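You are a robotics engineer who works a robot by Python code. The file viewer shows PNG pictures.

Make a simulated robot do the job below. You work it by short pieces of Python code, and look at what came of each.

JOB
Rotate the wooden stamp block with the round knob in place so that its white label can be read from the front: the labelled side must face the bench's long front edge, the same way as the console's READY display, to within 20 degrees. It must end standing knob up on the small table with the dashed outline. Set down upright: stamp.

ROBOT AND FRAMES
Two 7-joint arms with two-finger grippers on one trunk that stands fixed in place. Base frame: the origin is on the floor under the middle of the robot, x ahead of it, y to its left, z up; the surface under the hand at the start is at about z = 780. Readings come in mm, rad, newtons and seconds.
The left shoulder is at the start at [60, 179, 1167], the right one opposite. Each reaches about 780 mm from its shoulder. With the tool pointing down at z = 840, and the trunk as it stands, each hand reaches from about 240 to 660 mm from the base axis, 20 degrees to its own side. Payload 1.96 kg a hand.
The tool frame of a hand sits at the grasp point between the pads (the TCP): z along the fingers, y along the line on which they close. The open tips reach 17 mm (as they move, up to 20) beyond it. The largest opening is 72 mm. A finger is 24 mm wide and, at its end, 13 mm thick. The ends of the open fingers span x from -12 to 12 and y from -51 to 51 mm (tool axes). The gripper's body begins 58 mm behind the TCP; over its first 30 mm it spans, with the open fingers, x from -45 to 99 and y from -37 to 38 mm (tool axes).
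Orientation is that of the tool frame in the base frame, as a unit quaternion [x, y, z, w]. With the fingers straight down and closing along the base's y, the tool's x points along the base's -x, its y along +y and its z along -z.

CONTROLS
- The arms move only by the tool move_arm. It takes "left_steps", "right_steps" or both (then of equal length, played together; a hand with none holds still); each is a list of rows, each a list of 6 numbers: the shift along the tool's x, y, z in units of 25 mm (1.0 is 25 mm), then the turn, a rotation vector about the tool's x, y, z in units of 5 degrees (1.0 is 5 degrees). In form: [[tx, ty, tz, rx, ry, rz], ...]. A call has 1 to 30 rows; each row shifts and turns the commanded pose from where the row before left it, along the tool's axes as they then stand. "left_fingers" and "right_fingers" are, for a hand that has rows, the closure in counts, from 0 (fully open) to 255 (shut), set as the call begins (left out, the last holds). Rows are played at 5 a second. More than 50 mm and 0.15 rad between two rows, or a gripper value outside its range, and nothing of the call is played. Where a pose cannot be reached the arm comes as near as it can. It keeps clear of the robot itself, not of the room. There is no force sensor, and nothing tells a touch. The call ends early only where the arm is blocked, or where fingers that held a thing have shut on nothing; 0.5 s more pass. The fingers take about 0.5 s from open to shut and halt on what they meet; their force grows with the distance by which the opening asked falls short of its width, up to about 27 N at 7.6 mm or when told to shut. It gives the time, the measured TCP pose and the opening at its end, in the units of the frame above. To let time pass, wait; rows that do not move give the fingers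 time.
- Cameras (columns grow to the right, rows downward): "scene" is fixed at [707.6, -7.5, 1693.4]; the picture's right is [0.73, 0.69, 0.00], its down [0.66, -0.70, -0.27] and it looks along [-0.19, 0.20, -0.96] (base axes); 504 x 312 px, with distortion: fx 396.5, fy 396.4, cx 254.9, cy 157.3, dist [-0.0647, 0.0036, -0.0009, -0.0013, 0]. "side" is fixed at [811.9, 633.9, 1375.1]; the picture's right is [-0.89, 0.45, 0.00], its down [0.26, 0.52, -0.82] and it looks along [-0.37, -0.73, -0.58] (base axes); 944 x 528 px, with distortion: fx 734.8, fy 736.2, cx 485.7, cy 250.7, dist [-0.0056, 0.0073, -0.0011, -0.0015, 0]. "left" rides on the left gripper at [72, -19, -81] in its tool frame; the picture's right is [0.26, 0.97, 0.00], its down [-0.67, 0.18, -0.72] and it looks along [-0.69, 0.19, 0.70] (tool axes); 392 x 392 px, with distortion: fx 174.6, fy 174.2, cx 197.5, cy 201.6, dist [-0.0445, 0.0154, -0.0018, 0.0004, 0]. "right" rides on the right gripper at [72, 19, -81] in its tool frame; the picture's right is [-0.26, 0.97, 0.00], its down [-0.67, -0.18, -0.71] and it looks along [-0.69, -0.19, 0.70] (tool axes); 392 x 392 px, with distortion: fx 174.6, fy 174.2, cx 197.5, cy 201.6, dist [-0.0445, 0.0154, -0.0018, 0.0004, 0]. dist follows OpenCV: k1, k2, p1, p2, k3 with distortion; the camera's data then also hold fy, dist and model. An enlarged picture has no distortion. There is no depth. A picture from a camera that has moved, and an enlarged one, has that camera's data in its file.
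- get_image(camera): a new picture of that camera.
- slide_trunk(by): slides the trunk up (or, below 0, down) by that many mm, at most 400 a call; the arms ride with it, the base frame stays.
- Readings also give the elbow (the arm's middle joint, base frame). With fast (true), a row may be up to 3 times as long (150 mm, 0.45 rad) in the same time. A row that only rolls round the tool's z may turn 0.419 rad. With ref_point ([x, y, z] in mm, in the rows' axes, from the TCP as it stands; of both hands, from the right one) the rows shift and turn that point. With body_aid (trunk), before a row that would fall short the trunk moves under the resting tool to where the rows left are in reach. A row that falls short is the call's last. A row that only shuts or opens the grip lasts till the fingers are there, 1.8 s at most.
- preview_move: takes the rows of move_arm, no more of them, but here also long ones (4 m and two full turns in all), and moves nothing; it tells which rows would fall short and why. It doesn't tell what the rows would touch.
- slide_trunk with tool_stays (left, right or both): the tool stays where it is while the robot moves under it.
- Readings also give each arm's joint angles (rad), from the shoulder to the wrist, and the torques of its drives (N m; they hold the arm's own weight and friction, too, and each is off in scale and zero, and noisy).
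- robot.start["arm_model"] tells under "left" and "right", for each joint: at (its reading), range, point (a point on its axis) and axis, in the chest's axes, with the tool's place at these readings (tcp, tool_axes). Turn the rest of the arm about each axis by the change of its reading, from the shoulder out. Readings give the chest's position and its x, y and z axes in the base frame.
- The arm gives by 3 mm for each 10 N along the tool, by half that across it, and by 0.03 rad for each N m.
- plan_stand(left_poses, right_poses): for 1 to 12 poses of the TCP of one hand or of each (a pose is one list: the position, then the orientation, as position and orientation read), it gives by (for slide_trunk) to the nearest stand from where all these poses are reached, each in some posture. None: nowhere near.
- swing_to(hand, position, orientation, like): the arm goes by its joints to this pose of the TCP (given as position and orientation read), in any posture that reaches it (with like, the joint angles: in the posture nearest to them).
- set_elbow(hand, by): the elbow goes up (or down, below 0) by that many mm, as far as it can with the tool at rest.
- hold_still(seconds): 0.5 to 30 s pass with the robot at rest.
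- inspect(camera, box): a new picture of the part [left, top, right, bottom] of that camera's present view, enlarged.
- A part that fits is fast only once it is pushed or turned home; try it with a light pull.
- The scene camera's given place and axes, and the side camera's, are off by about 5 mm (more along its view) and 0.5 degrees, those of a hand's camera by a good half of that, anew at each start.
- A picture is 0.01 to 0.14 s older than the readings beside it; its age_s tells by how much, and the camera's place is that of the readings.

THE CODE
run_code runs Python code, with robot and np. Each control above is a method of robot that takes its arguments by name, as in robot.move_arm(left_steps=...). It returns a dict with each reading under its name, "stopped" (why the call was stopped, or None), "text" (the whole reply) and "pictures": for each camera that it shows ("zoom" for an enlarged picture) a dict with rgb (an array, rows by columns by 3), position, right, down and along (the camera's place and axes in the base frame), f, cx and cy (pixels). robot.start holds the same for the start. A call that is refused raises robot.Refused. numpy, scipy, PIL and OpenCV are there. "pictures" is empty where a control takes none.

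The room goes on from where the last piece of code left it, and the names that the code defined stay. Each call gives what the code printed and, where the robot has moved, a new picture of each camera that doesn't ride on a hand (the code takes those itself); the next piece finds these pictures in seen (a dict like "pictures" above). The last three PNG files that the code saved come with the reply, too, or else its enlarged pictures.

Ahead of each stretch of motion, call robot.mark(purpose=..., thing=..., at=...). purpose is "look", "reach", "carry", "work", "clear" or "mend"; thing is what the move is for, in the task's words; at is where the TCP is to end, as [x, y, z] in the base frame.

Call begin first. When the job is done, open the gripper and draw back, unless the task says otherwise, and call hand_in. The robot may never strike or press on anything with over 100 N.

Request:
begin()

```text
The code runs in /workdir/runs/start0.
clock: 0.0
left_position: [350.2, 198.1, 1061.4]
left_orientation: [0.0, 1.0, -0.001, 0.0]
left_width: 71.7
left_joint angles: [-0.002, 0.002, -0.066, 2.309, 0.0, 0.831, -0.066]
left_joint torques: [-0.09, -6.95, 0.17, -5.21, 0.09, -0.02, 0.0]
left_elbow: [95.3, 181.1, 1437.7]
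right_position: [432.2, -75.2, 1067.8]
right_orientation: [0.0, 1.0, -0.001, 0.0]
right_width: 72.0
right_joint angles: [-0.257, 0.302, 0.016, 1.902, -0.007, 0.937, 0.276]
right_joint torques: [-0.36, -9.3, 0.67, -6.29, -0.14, -0.04, -0.05]
right_elbow: [169.8, -149.3, 1414.7]
trunk travel left (down, up): [-712.0, 278.0]
chest position: [1.3, 0.1, 1166.0]
chest axes: [[1.0, 0.0, -0.0014], [0.0, 1.0, -0.0003], [0.0014, 0.0003, 1.0]]
at 0 s; pictures: scene, side
```

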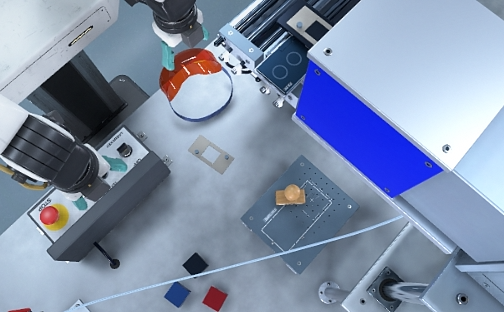

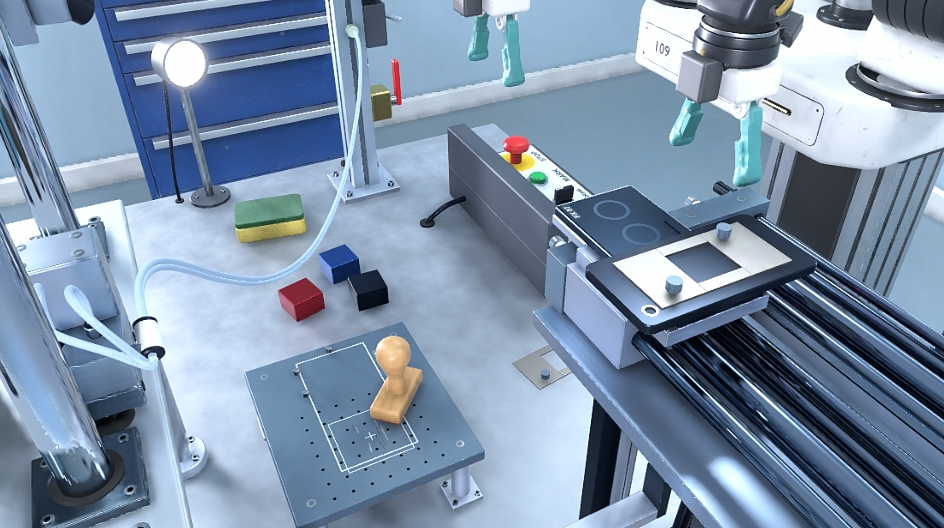

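```python
from PIL import Image
print(robot.start.keys())
print(robot.start['arm_model'])
def save(p,n):
    Image.fromarray(p['rgb']).save(n)
a=robot.inspect(camera='scene',box=[255,160,335,230]); save(a['pictures']['zoom'],'a.png')
b=robot.inspect(camera='side',box=[340,320,460,440]); save(b['pictures']['zoom'],'b.png')
c=robot.inspect(camera='scene',box=[0,100,200,290]); save(c['pictures']['zoom'],'c.png')
for p in (a,b,c):
    print({k:v for k,v in p['pictures']['zoom'].items() if k!='rgb'},p['pictures']['zoom']['rgb'].shape)
```

```text
dict_keys(['stopped', 'text', 'clock', 'left_position', 'left_orientation', 'left_width', 'left_joint angles', 'left_joint torques', 'left_elbow', 'right_position', 'right_orientation', 'right_width', 'right_joint angles', 'right_joint torques', 'right_elbow', 'trunk travel left (down, up)', 'chest position', 'chest axes', 'pictures', 'arm_model'])
{'left': {'at': [-0.00105, 0.00227, -0.06685, 2.30855, 0.00017, 0.8306, -0.06597], 'range': [[-2.25147, 2.25147], [-0.31416, 2.70526], [-2.56563, 2.56563], [0.03491, 2.56563], [-2.86234, 2.86234], [-2.00713, 0.95993], [-3.00197, 3.00197]], 'point': [[58.6, 178.2, -99.5], [58.4, 178.2, 0.5], [58.5, 178.1, 81.5], [93.2, 180.3, 270.4], [190.3, 186.8, 228.5], [347.3, 197.2, 85.2], [347.5, 197.2, 15.2]], 'axis': [[-0.0014, -0.0003, 1.0], [0.001, 1.0, 0.0003], [-0.0009, 0.0003, -1.0], [-0.0658, 0.9978, 0.0004], [-0.7378, -0.0489, 0.6733], [-0.0659, 0.9978, 0.0003], [-0.0015, -0.0004, 1.0]], 'slides': [False, False, False, False, False, False, False], 'tcp': [347.6, 197.2, -102.8], 'tool_axes': [[-1.0, 0.0001, -0.0015], [0.0001, 1.0, 0.0004], [0.0015, 0.0004, -1.0]]}, 'right': {'at': [-0.25744, 0.30124, 0.01553, 1.90293, -0.00698, 0.93689, 0.27594], 'range': [[-2.25147, 2.25147], [-0.31416, 2.70526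], [-2.56563, 2.56563], [0.03491, 2.56563], [-2.86234, 2.86234], [-2.00713, 0.95993], [-3.00197, 3.00197]], 'point': [[58.6, -178.9, -99.6], [58.4, -178.9, 0.4], [81.6, -172.9, 77.8], [167.3, -149.7, 248.1], [264.8, -122.4, 216.8], [430.1, -75.7, 91.0], [430.3, -75.7, 21.0]], 'axis': [[0.0014, 0.0003, -1.0], [-0.2545, 0.9671, 0.0], [0.2857, 0.0752, 0.9554], [-0.2688, 0.9632, 0.0045], [0.7765, 0.2194, -0.5907], [-0.2727, 0.9621, -0.0011], [0.0022, -0.0005, -1.0]], 'slides': [False, False, False, False, False, False, False], 'tcp': [430.5, -75.7, -97.0], 'tool_axes': [[-1.0, -0.0003, -0.0022], [-0.0003, 1.0, -0.0005], [0.0022, -0.0005, -1.0]]}}
{'position': array([ 707.6,   -7.5, 1693.4]), 'right': array([0.7285, 0.6851, 0.    ]), 'down': array([ 0.659 , -0.7008, -0.2731]), 'along': array([-0.1871,  0.199 , -0.962 ]), 'f': 1757.9, 'cx': 73.1, 'cy': -12.0, 'age_s': 0.084} (313, 504, 3)
{'position': array([ 811.9,  633.9, 1375.1]), 'right': array([-0.8917,  0.4526,  0.    ]), 'down': array([ 0.2619,  0.5161, -0.8155]), 'along': array([-0.3691, -0.7272, -0.5787]), 'f': 3204.1, 'cx': 845.4, 'cy': -301.7, 'age_s': 0.097} (523, 944, 3)
{'position': array([ 707.6,   -7.5, 1693.4]), 'right': array([0.7285, 0.6851, 0.    ]), 'down': array([ 0.659 , -0.7008, -0.2731]), 'along': array([-0.1871,  0.199 , -0.962 ]), 'f': 631.0, 'cx': 422.1, 'cy': 93.4, 'age_s': 0.084} (313, 504, 3)
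at 0 s; pictures: a.png, b.png, c.png
```

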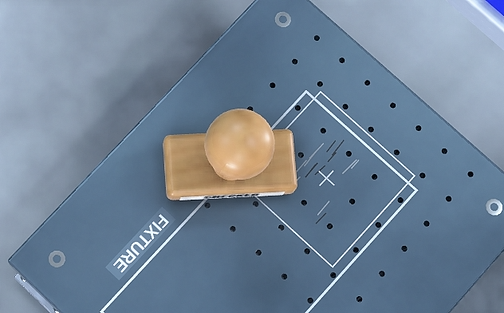

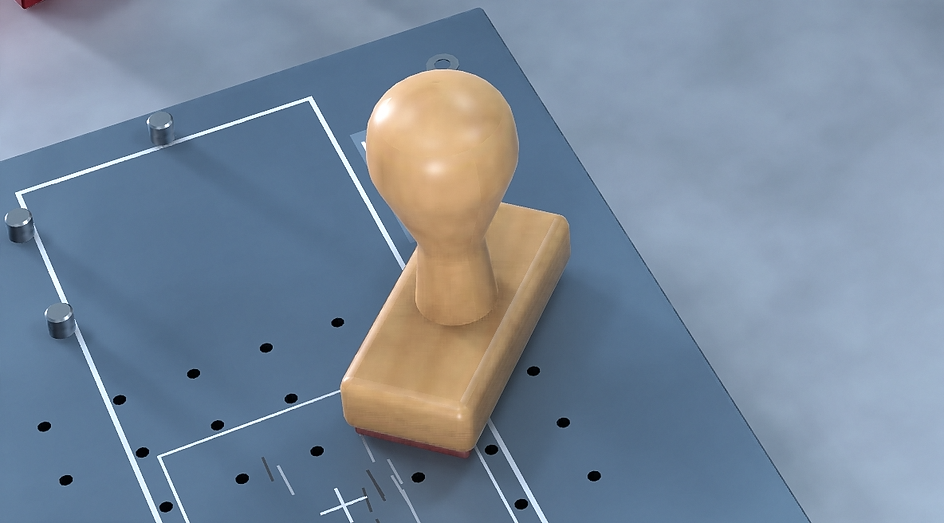

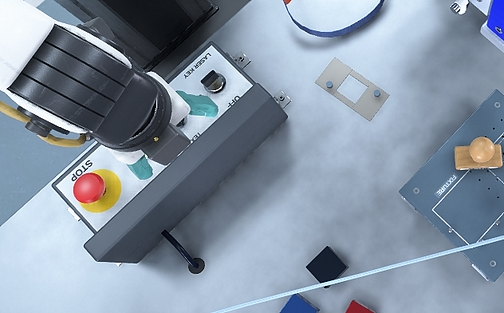

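```python
A=a['pictures']['zoom'];B=b['pictures']['zoom'];C=c['pictures']['zoom']
l=robot.get_image(camera='left');r=robot.get_image(camera='right')
L=l['pictures']['left'];R=r['pictures']['right']
Image.fromarray(L['rgb']).resize((980,980),Image.LANCZOS).save('a.png')
Image.fromarray(R['rgb']).resize((980,980),Image.LANCZOS).save('b.png')
Image.fromarray(robot.start['pictures']['scene']['rgb']).resize((1512,936),Image.LANCZOS).save('c.png')
print({k:v for k,v in L.items() if k!='rgb'})
```

```text
{'position': array([ 277.1,  179. , 1142.2]), 'right': array([-2.621e-01,  9.650e-01,  6.000e-04]), 'down': array([0.6751, 0.183 , 0.7147]), 'along': array([ 0.6896,  0.1878, -0.6995]), 'f': 174.6, 'cx': 197.5, 'cy': 201.6, 'fy': 174.2, 'dist': array([-0.0445,  0.0154, -0.0018,  0.0004,  0.    ]), 'model': 'radial', 'age_s': 0.076}
at 0 s; pictures: a.png, b.png, c.png
```

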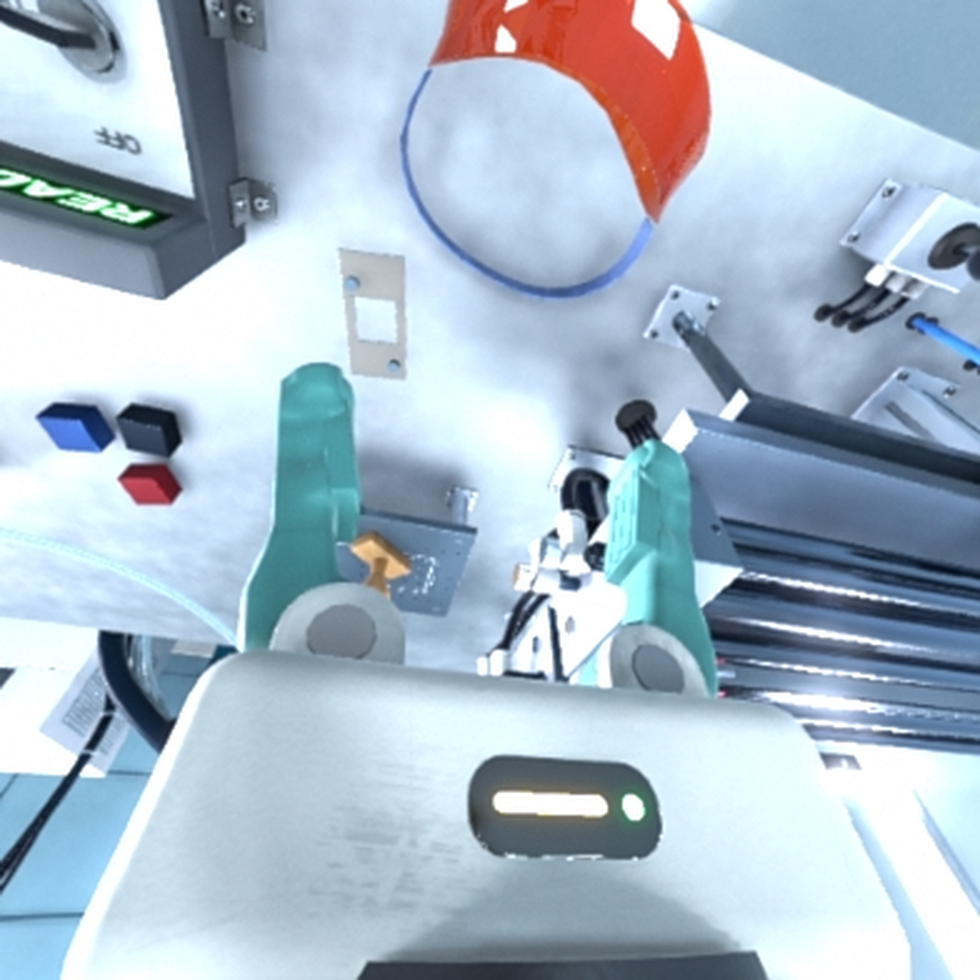

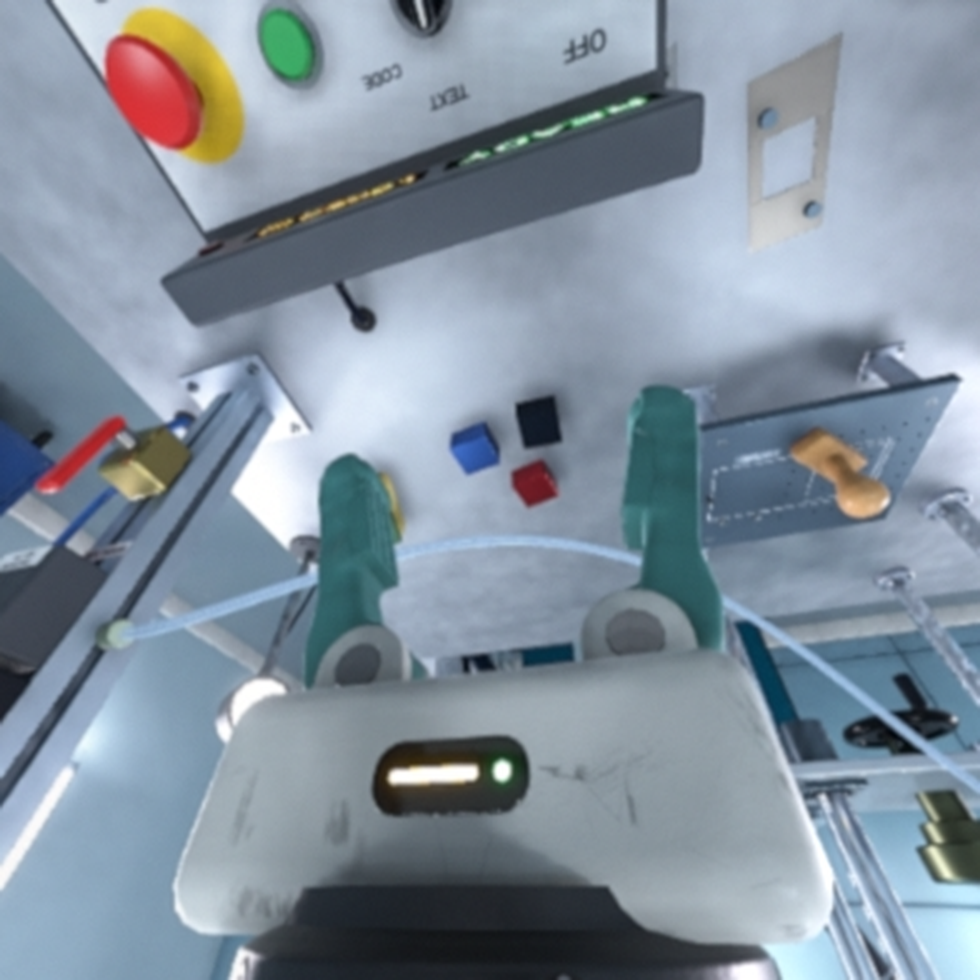

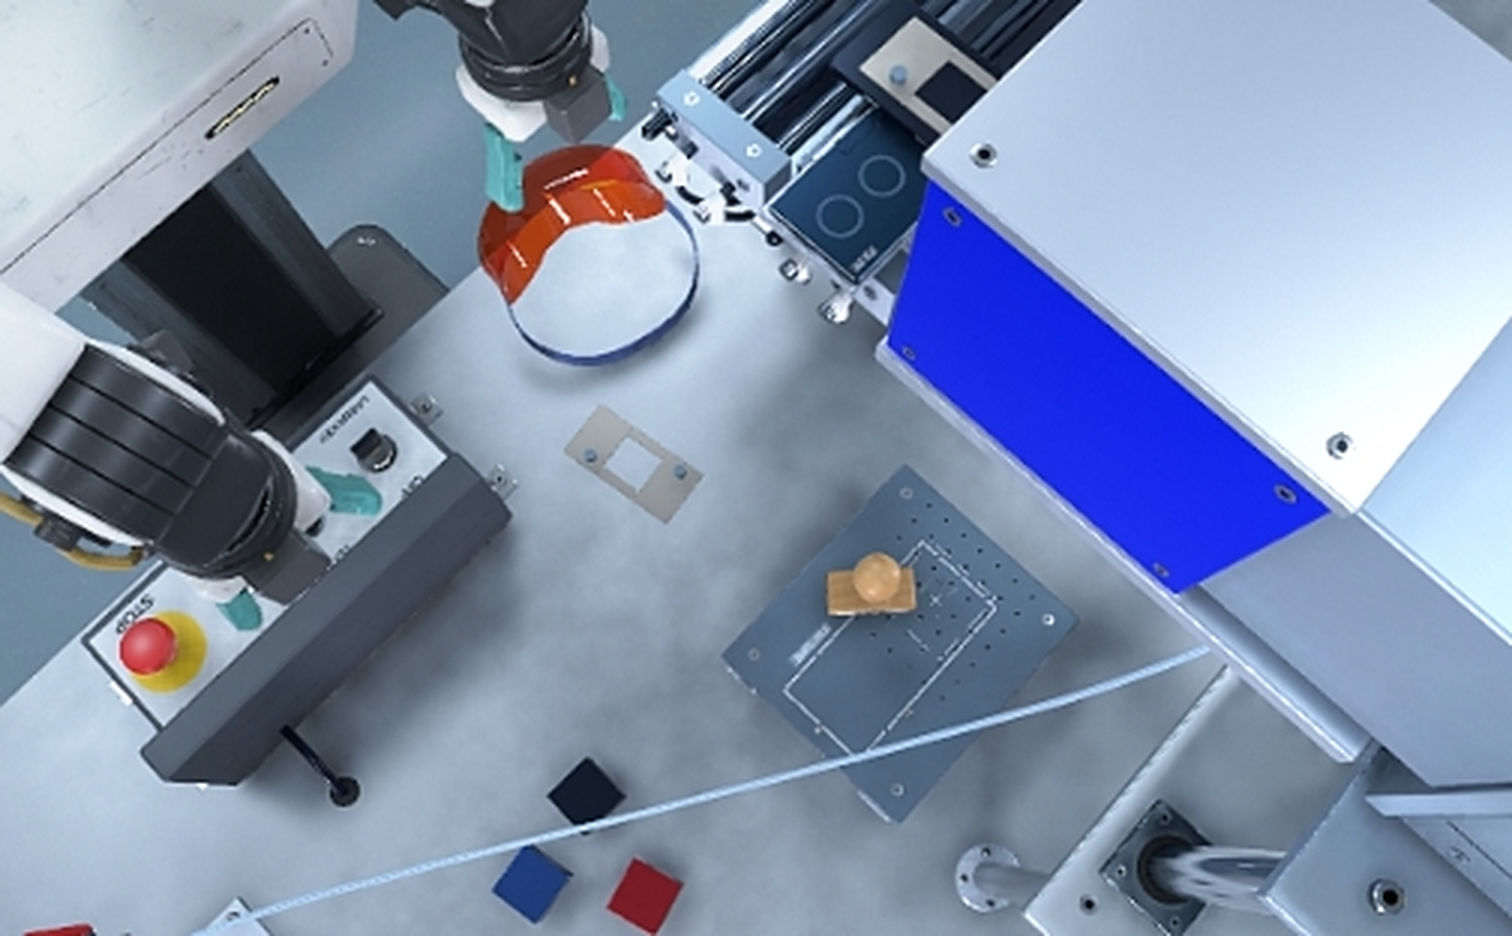

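```python
import cv2
from scipy.spatial.transform import Rotation as Rot
S=robot.start['pictures']['scene'];D=robot.start['pictures']['side']
def ray(p,u,v):
    K=np.array([[p['f'],0,p['cx']],[0,p.get('fy',p['f']),p['cy']],[0,0,1]])
    x,y=cv2.undistortPoints(np.array([[[u,v]]],float),K,np.array(p.get('dist',np.zeros(5)),float))[0,0]
    d=p['right']*x+p['down']*y+p['along']
    return np.array(p['position'],float),d/np.linalg.norm(d)
def onz(p,u,v,z):
    o,d=ray(p,u,v); return o+d*(z-o[2])/d[2]
def tri(*obs):
    M=np.zeros((3,3));b=np.zeros(3);rs=[ray(*o) for o in obs]
    for o,d in rs:
        P=np.eye(3)-np.outer(d,d);M+=P;b+=P@o
    x=np.linalg.solve(M,b)
    return x.round(1),[round(float(np.linalg.norm(np.cross(x-o,d))),1) for o,d in rs]
def proj(p,X):
    X=np.atleast_2d(X)-p['position']
    c=np.stack([X@p['right'],X@p['down'],X@p['along']],1)
    K=np.array([[p['f'],0,p['cx']],[0,p.get('fy',p['f']),p['cy']],[0,0,1]])
    return cv2.projectPoints(c,np.zeros(3),np.zeros(3),K,np.array(p.get('dist',np.zeros(5)),float))[0][:,0]
np.set_printoptions(suppress=True,precision=3)
print('knob',tri((A,239.5,144),(B,443,143)))
print('knob+R',tri((A,239.5,144),(B,443,143),(R,864/2.5,497/2.5)))
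print('table corner',tri((A,8,261),(B,482,9)))
print('table screw',tri((A,56.5,258.5),(B,442.5,63)))
print('table screw2',tri((A,283,19),(D,460,443)))
print('table screw3',tri((A,494,207),(D,311,503)))
print('cross',tri((A,326,178),(B,344,505)))
print('outline',tri((A,333,266),(B,159,457)))
for z in (860,870,880):
  print(z,[onz(A,u,v,z).round(1) for u,v in [(163,135),(293,128),(298,191),(166,198)]])
  print(z,[onz(B,u,v,z).round(1) for u,v in [(568,216),(472,410),(340,384)]])
print('console',onz(S,143/3,750/3,900),onz(S,455/3,453/3,900))
print('console', tri((S,143/3,750/3),(D,464,125),(R,163/2.5,281/2.5)),tri((S,163/3,781/3),(D,447,127),(R,195/2.5,324/2.5)))
print('edge',onz(S,0,706/3,780),onz(S,480/3,268/3,780))
```

```text
knob (array([661.4, 152.8, 907.8]), [1.4, 1.4])
knob+R (array([661.6, 155.9, 912.3]), [3.9, 2.6, 3.8])
table corner (array([614.8,  46.9, 844.9]), [1.6, 1.6])
table screw (array([631.4,  63.5, 846.9]), [1.8, 1.8])
table screw2 (array([630.9, 227.6, 845.8]), [0.9, 0.9])
table screw3 (array([768.5, 227.4, 844. ]), [1.8, 1.8])
cross (array([699.7, 182.1, 844.6]), [1.6, 1.6])
outline (array([730.4, 152.1, 845.1]), [1.8, 1.8])
860 [array([627.4, 141. , 860. ]), array([670.8, 186.4, 860. ]), array([692.7, 165.1, 860. ]), array([649.1, 119.4, 860. ])]
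860 [array([630.9, 138.7, 860. ]), array([671.6, 182.9, 860. ]), array([694. , 163.3, 860. ])]
870 [array([628.4, 139.2, 870. ]), array([671.2, 184.1, 870. ]), array([692.9, 163. , 870. ]), array([649.8, 117.9, 870. ])]
870 [array([634.5, 148.3, 870. ]), array([674.3, 191.6, 870. ]), array([696.3, 172.4, 870. ])]
880 [array([629.4, 137.4, 880. ]), array([671.6, 181.8, 880. ]), array([693. , 160.9, 880. ]), array([650.5, 116.4, 880. ])]
880 [array([638. , 157.9, 880. ]), array([677. , 200.4, 880. ]), array([698.6, 181.6, 880. ])]
console [ 384.77  -265.384  900.   ] [386.245  18.315 900.   ]
console (array([ 390.5, -260.9,  899.1]), [6.9, 2.8, 6.9]) (array([ 416.1, -263.1,  899.6]), [7.6, 3.8, 8.5])
edge [ 227.339 -363.357  780.   ] [232.745 147.234 780.   ]
at 0 s; pictures: none, as the robot has not moved
```

```python
RZ=robot.inspect(camera='right',box=[300,155,370,225])['pictures']['zoom']; 
LZ=robot.inspect(camera='left',box=[125,195,195,265])['pictures']['zoom']; 
Image.fromarray(RZ['rgb']).resize((784,784),Image.LANCZOS).save('a.png')
Image.fromarray(LZ['rgb']).resize((784,784),Image.LANCZOS).save('b.png')
A2=robot.inspect(camera='scene',box=[265,178,315,212])['pictures']['zoom']
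Image.fromarray(A2['rgb']).resize((1008,626),Image.LANCZOS).save('c.png')
print(RZ['rgb'].shape,A2['rgb'].shape)
```

```text
(392, 392, 3) (313, 504, 3)
at 0 s; pictures: a.png, b.png, c.png
```

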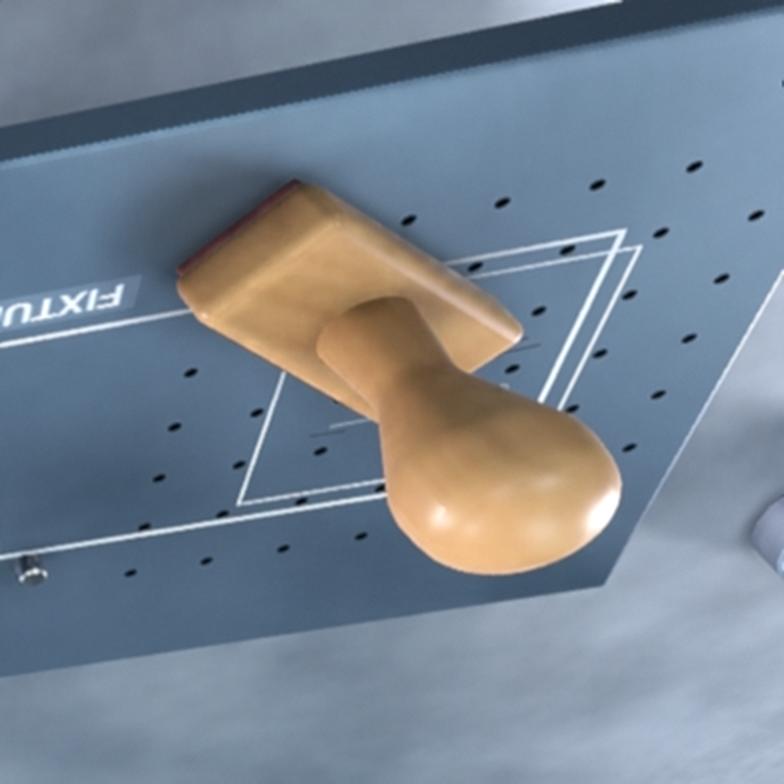

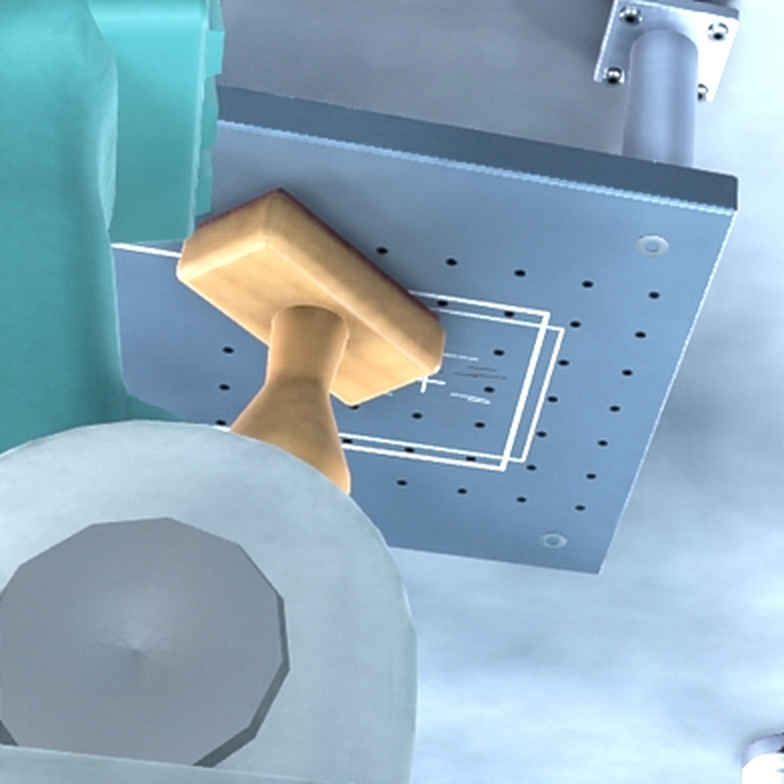

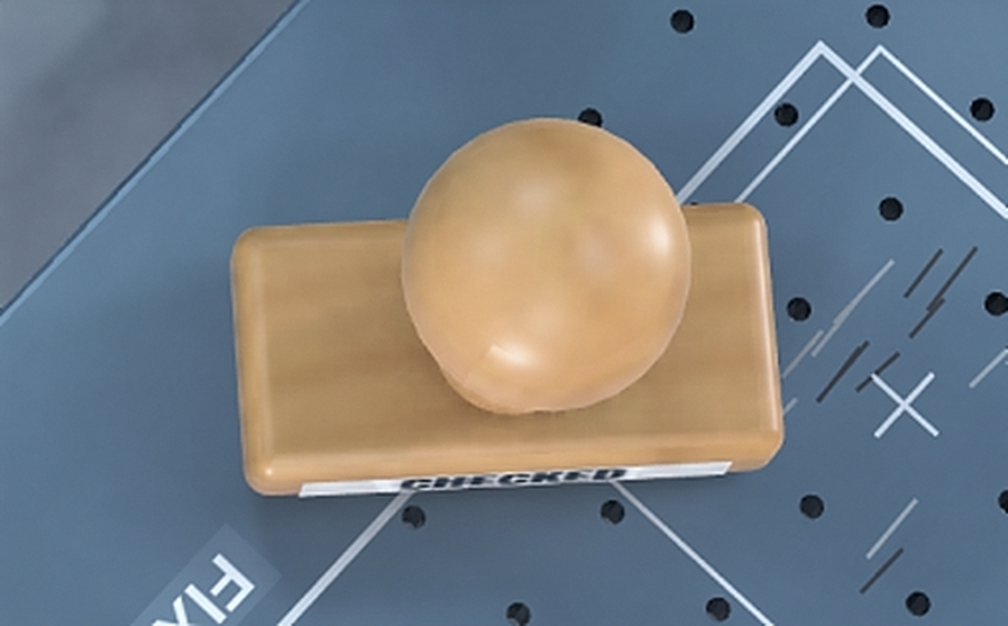

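```python
for name,(u,v) in dict(tf=(930,180),tb=(1335,512),bf=(888,345),bb=(1178,592),lipf=(877,352),lipb=(1345,760),toplip=(922,160)).items():
    print(name,[onz(S,u/3,v/3,z).round(0) for z in (1000,1100,1200,1300,1400)])
print('column base',tri((S,1160/3,862/3),(D,85,478)))
print('slide',tri((S,898/3,75/3),(D,723,231)),tri((S,840/3,215/3),(D,610,209)))
Z1=robot.inspect(camera='right',box=[270,220,392,392])['pictures']['zoom']; 
Image.fromarray(Z1['rgb']).resize((784,784),Image.LANCZOS).save('a.png')
Z2=robot.inspect(camera='left',box=[180,140,392,352])['pictures']['zoom']; 
Image.fromarray(Z2['rgb']).resize((784,784),Image.LANCZOS).save('b.png')
Image.fromarray(D['rgb']).resize((1888,1056),Image.LANCZOS).save('c.png')
```

```text
tf [array([ 516.,  355., 1000.]), array([ 543.,  303., 1100.]), array([ 571.,  250., 1200.]), array([ 599.,  198., 1300.]), array([ 626.,  146., 1400.])]
tb [array([ 844.,  356., 1000.]), array([ 824.,  303., 1100.]), array([ 805.,  251., 1200.]), array([ 785.,  199., 1300.]), array([ 765.,  146., 1400.])]
bf [array([ 572.,  249., 1000.]), array([ 592.,  212., 1100.]), array([ 611.,  175., 1200.]), array([ 631.,  138., 1300.]), array([ 650.,  101., 1400.])]
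bb [array([ 803.,  250., 1000.]), array([ 789.,  213., 1100.]), array([ 775.,  176., 1200.]), array([ 762.,  139., 1300.]), array([ 748.,  102., 1400.])]
lipf [array([ 571.,  241., 1000.]), array([ 590.,  205., 1100.]), array([ 610.,  169., 1200.]), array([ 630.,  133., 1300.]), array([ 650.,   98., 1400.])]
lipb [array([ 936.,  240., 1000.]), array([ 903.,  204., 1100.]), array([ 870.,  168., 1200.]), array([ 837.,  133., 1300.]), array([ 804.,   97., 1400.])]
toplip [array([ 502.,  363., 1000.]), array([ 532.,  309., 1100.]), array([ 561.,  256., 1200.]), array([ 591.,  202., 1300.]), array([ 621.,  149., 1400.])]
column base (array([927.5, 145.4, 875.7]), [3.2, 3.2])
slide (array([ 485.2,  341.3, 1101. ]), [0.3, 0.3]) (array([ 516.3,  259.3, 1081.8]), [0.8, 0.8])
at 0 s; pictures: a.png, b.png, c.png
```

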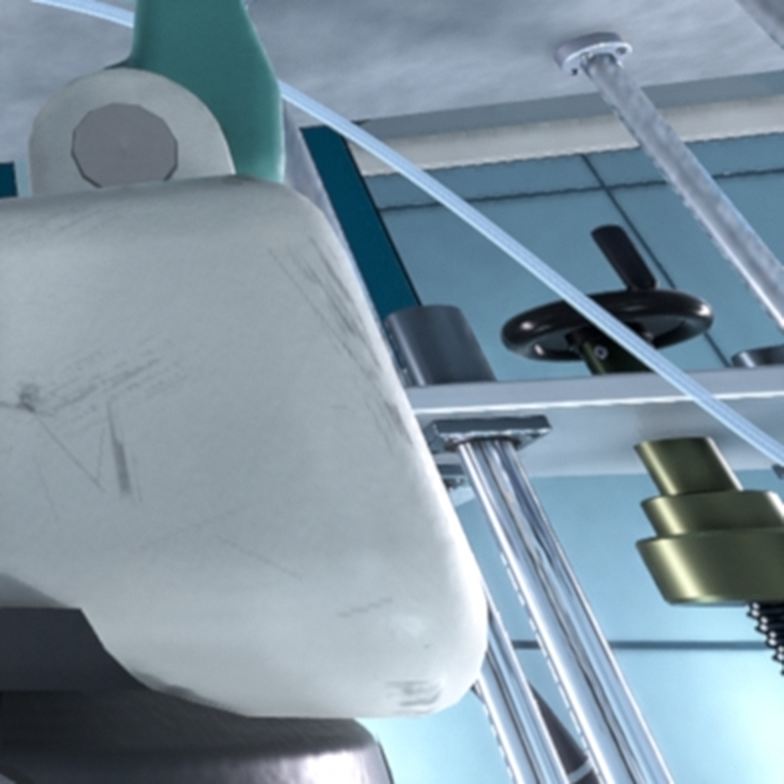

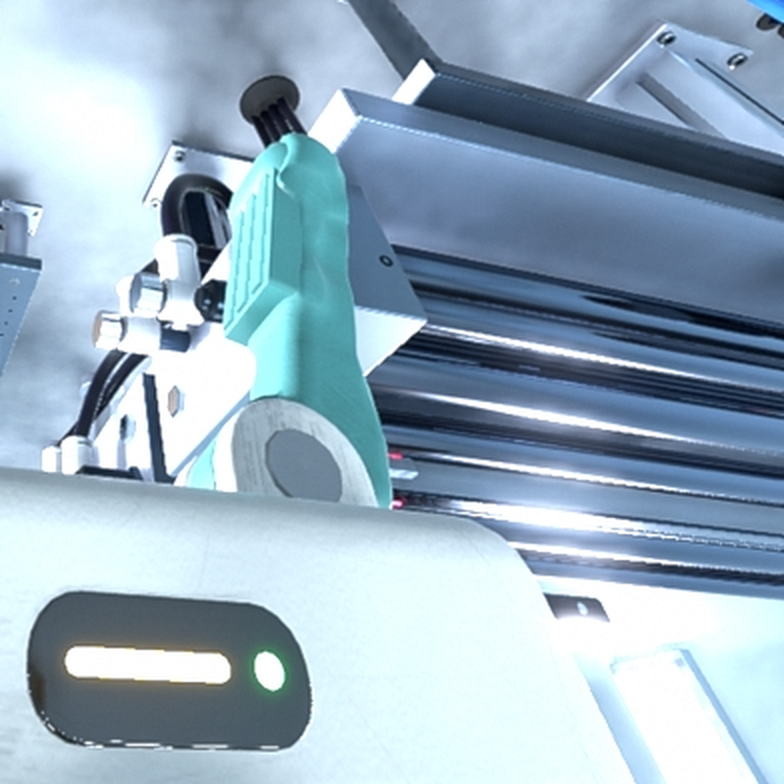

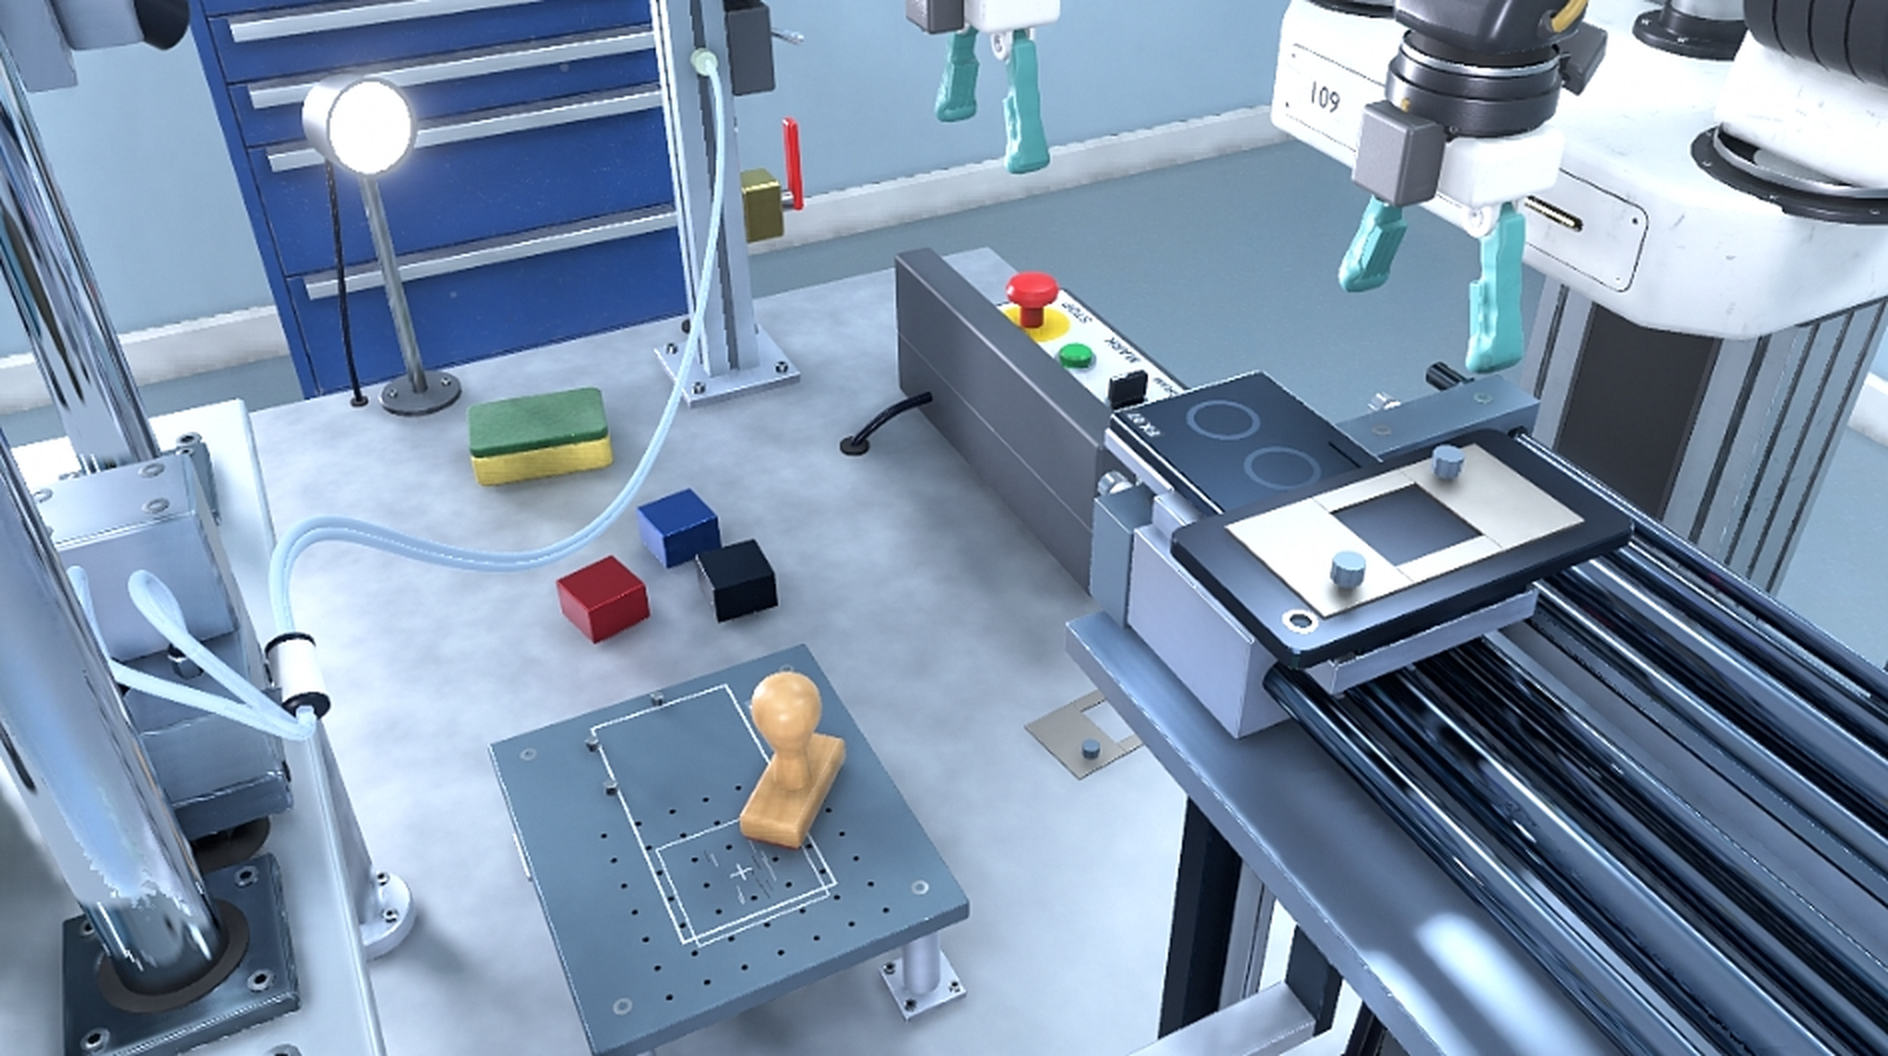

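```python
Z3=robot.inspect(camera='scene',box=[195,10,325,125])['pictures']['zoom']; 
Image.fromarray(Z3['rgb']).resize((1512,939),Image.LANCZOS).save('a.png')
Z4=robot.inspect(camera='side',box=[510,165,800,340])['pictures']['zoom']; 
Image.fromarray(Z4['rgb']).resize((1888,1046),Image.LANCZOS).save('b.png')
Z5=robot.inspect(camera='left',box=[180,160,300,280])['pictures']['zoom']; 
Image.fromarray(Z5['rgb']).resize((784,784),Image.LANCZOS).save('c.png')
print(tri((S,768/3,207/3),(D,1258/2,371/2)),tri((S,858/3,283/3),(D,1110/2,413/2)))
am=robot.start['arm_model']['left']
def fk(q,hand='left',chest=None):
    m=robot.start['arm_model'][hand]
    P=np.array(m['point'],float);Ax=np.array(m['axis'],float);t=np.array(m['tcp'],float);T=np.array(m['tool_axes'],float)
    for i in range(7):
        Rr=Rot.from_rotvec(Ax[i]/np.linalg.norm(Ax[i])*(q[i]-m['at'][i]))
        p=P[i].copy()
        P[i+1:]=(Rr.apply(P[i+1:]-p)+p) if i<6 else P[i+1:]
        if i<6: Ax[i+1:]=Rr.apply(Ax[i+1:])
        t=Rr.apply(t-p)+p;T=Rr.apply(T)
    c=np.array(robot.start['chest position'] if chest is None else chest)
    return P+c,t+c,T.T
for q4 in (0.035,0.1,0.2,0.3,0.4,0.5,0.6,0.7,0.8,1.0):
    P,t,T=fk([0,1.2,0,q4,0,0,0]);print(q4,np.linalg.norm(P[5]-P[1]))
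```

```text
(array([ 481.9,  235.5, 1080.4]), [0.3, 0.3]) (array([ 550.9,  235.7, 1080.3]), [0.0, 0.0])
0.035 584.0371378846661
0.1 585.6477311314067
0.2 586.923838433966
0.3 586.7407286948243
0.4 585.098866897721
0.5 582.0024227507263
0.6 577.4592620883005
0.7 571.4809307592839
0.8 564.0826312416893
1.0 545.1050326596325
at 0 s; pictures: a.png, b.png, c.png
```

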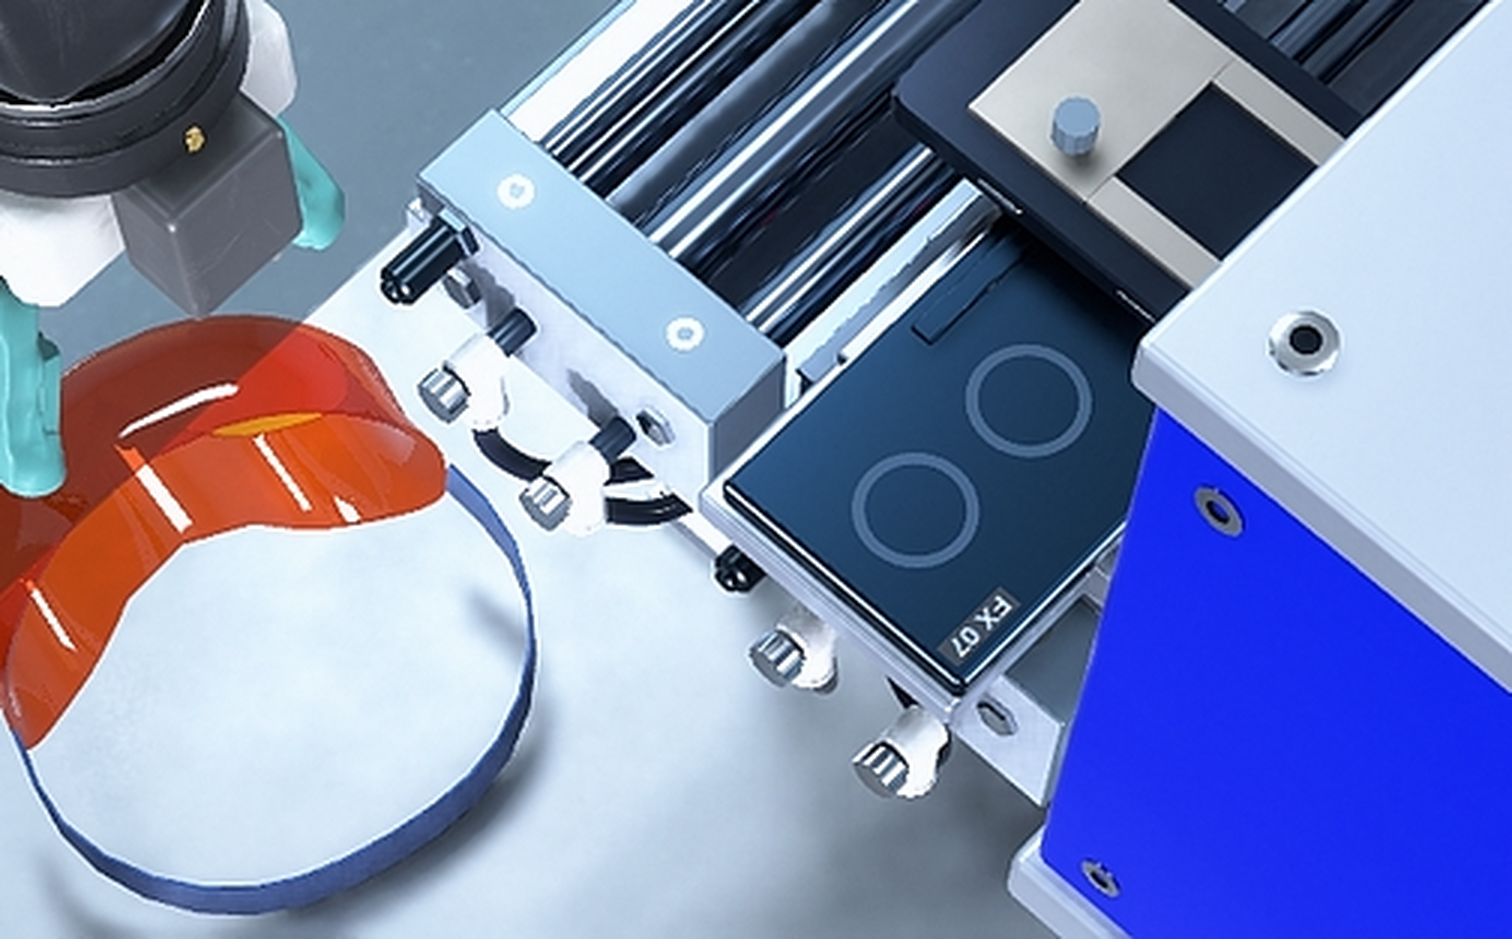

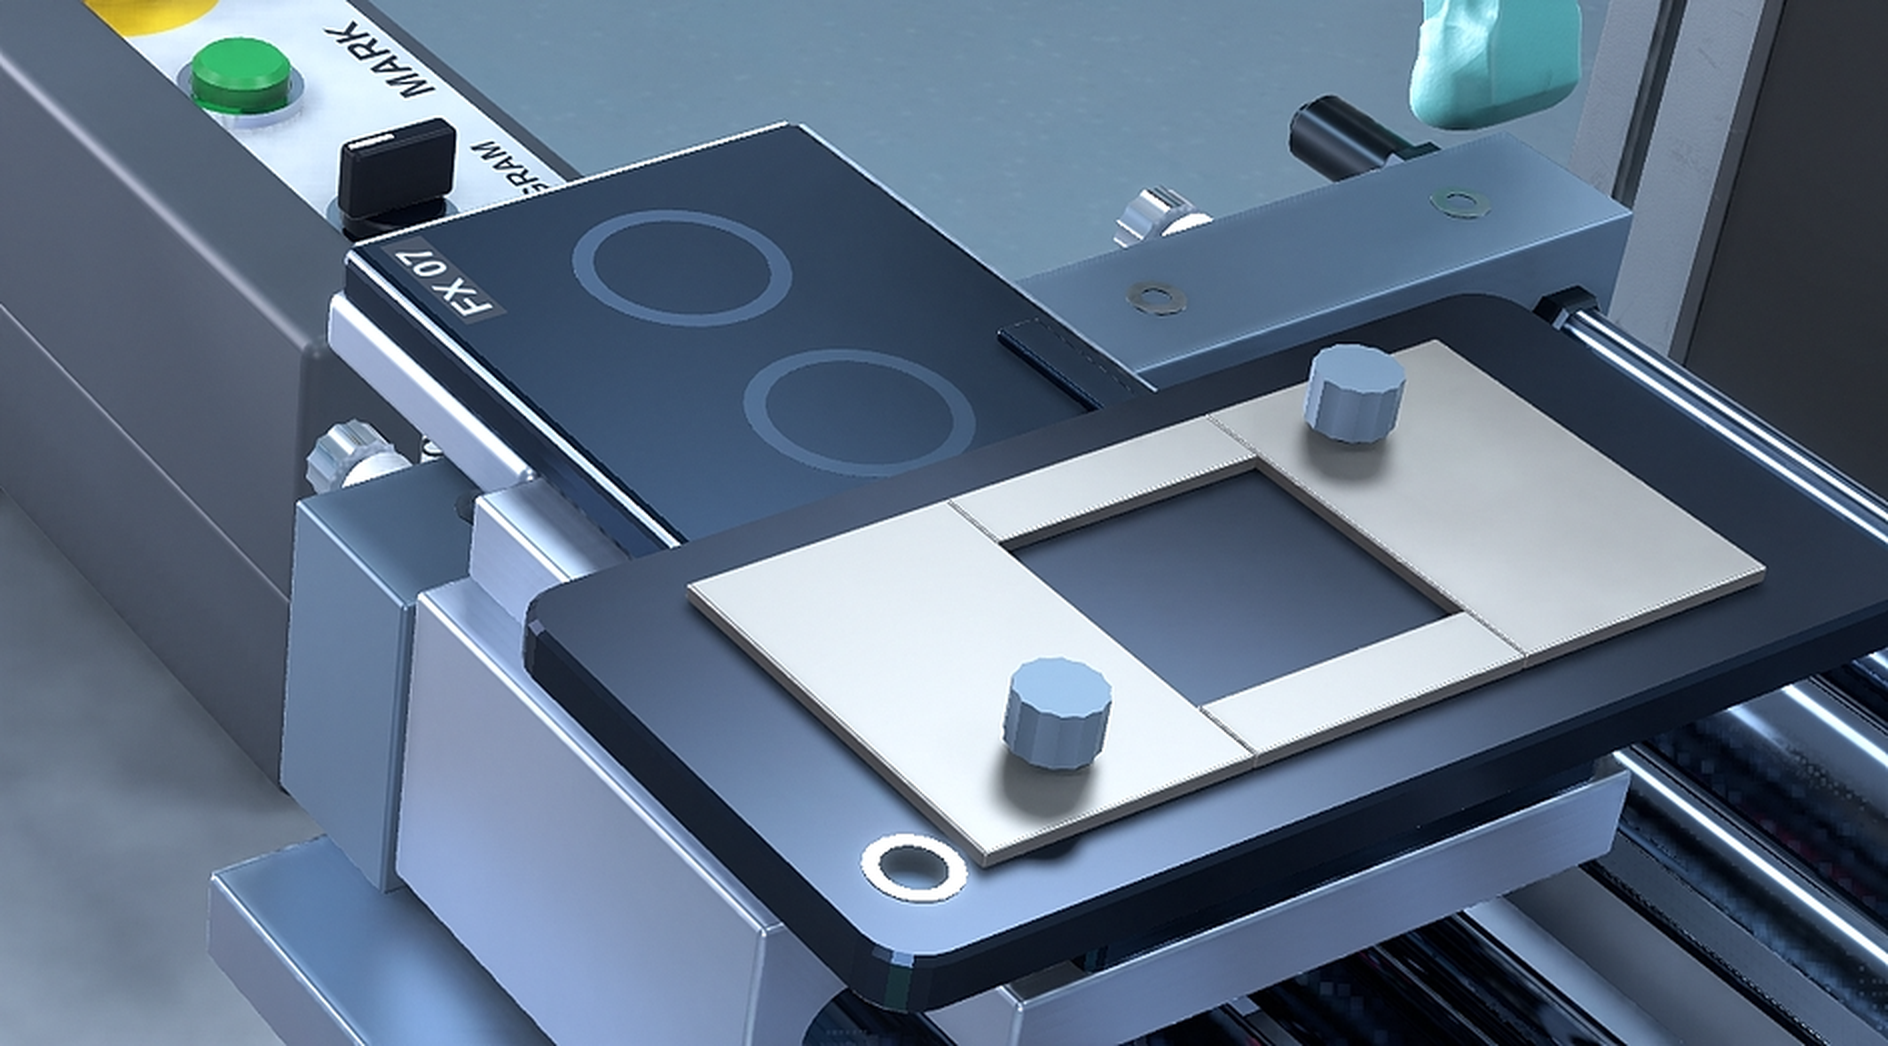

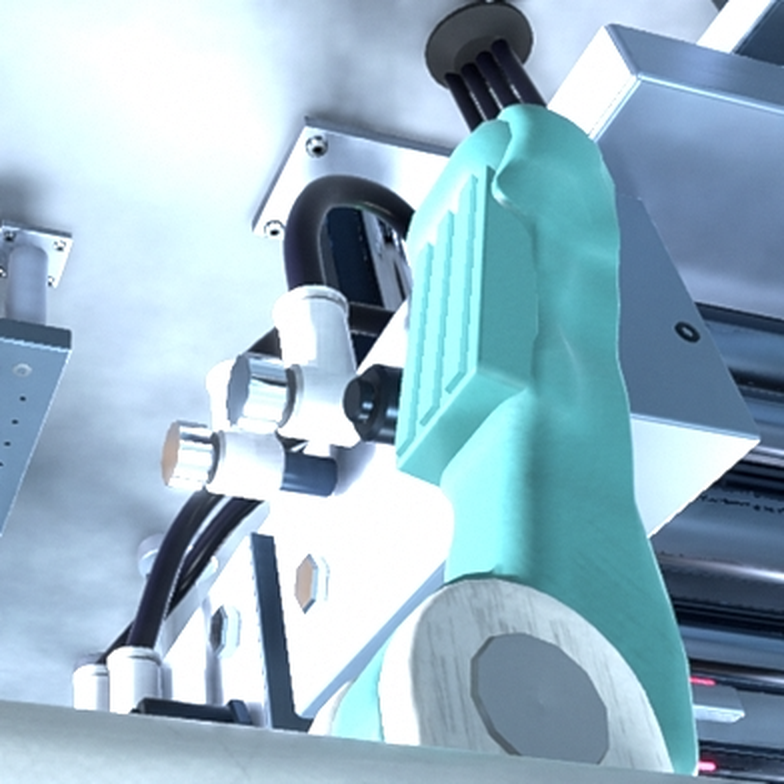

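```python
for n,(s,d) in dict(fit=((880,765),(345,455)),fit0=((440,392),(1150,215)),stop=((398,287),(1312,122)),blk=((493,108),(1632,212)),blk2=((415,180),(1518,133)),plate=((960,680),(350,248))).items():
    print(n,tri((Z3,s[0]/3,s[1]/3),(Z4,d[0]/2,d[1]/2)))
print('baseplate',[onz(Z4,105,438,z) for z in (980,1000)])
# hose
hs=[(250,915),(400,876),(600,820),(750,782),(900,742),(1050,700),(1205,652)]
hd=np.array([(705,62),(722,130),(715,230),(695,340),(665,430),(625,500),(570,548),(510,562),(440,553),(380,535),(325,524),(290,545),(280,590),(287,635)])/2
hd=np.concatenate([np.linspace(hd[i],hd[i+1],15) for i in range(len(hd)-1)])
for u,v in hs:
    res=[tri((S,u/3,v/3),(D,*p)) for p in hd]
    print('hose',min(res,key=lambda r:r[1][0]))
K=np.array([661,153,908.])
R0=Rot.from_quat([0,1,0,0])
def ori(az,tilt,yaw):
    # wrist lies toward azimuth az of the TCP; yaw about vertical from the start orientation
    a=np.radians(az)
    return Rot.from_rotvec(np.radians(tilt)*np.array([-np.sin(a),np.cos(a),0]))*Rot.from_euler('z',yaw,degrees=True)*R0
for tilt in (0,10,15,20,25,30):
  for a0 in (245,252):
    o0=ori(a0,tilt,a0-180);o1=Rot.from_euler('z',-136,degrees=True)*o0
    out=[]
    for ps in ([o0],[o1],[o0,o1]):
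        try: out.append(robot.plan_stand(left_poses=[list(K)+list(o.as_quat()) for o in ps])['text'])
        except Exception as e: out.append(str(e))
    print(tilt,a0,out)
```

```text
fit (array([ 540.2,  225.3, 1039.1]), [1.3, 1.3])
fit0 (array([ 403.2,  224.9, 1038.5]), [0.6, 0.6])
stop (array([ 383.5,  232.7, 1052.7]), [0.0, 0.0])
blk (array([ 369. ,  278.7, 1058.4]), [0.5, 0.5])
blk2 (array([ 367.5,  254.2, 1057.1]), [1.5, 1.5])
plate (array([ 549.6,  236.5, 1080.5]), [0.7, 0.7])
baseplate [array([564.705, 233.391, 980.   ]), array([ 577.218,  253.665, 1000.   ])]
hose (array([ 549. , -235.5, 1037.4]), [0.0, 0.0])
hose (array([ 579.8, -183.3,  966.5]), [0.4, 0.4])
hose (array([639. , -82.6, 934.1]), [0.0, 0.0])
hose (array([690.4,  -2.4, 934.2]), [0.0, 0.0])
hose (array([740.8,  75.3, 970.7]), [0.2, 0.2])
hose (array([ 783.8,  142.4, 1029.4]), [0.1, 0.1])
hose (array([ 819.4,  200.8, 1092.8]), [0.1, 0.1])
0 245 ['by: None', 'by: None', 'by: None']
0 252 ['by: None', 'by: None', 'by: None']
10 245 ['by: None', 'by: None', 'by: None']
10 252 ['by: None', 'by: None', 'by: None']
15 245 ['by: None', 'by: None', 'by: None']
15 252 ['by: None', 'by: None', 'by: None']
20 245 ['by: None', 'by: None', 'by: None']
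20 252 ['by: None', 'by: None', 'by: None']
25 245 ['by: None', 'by: None', 'by: None']
25 252 ['by: None', 'by: None', 'by: None']
30 245 ['by: None', 'by: None', 'by: None']
30 252 ['by: None', 'by: None', 'by: None']
at 0 s; pictures: scene, side
```

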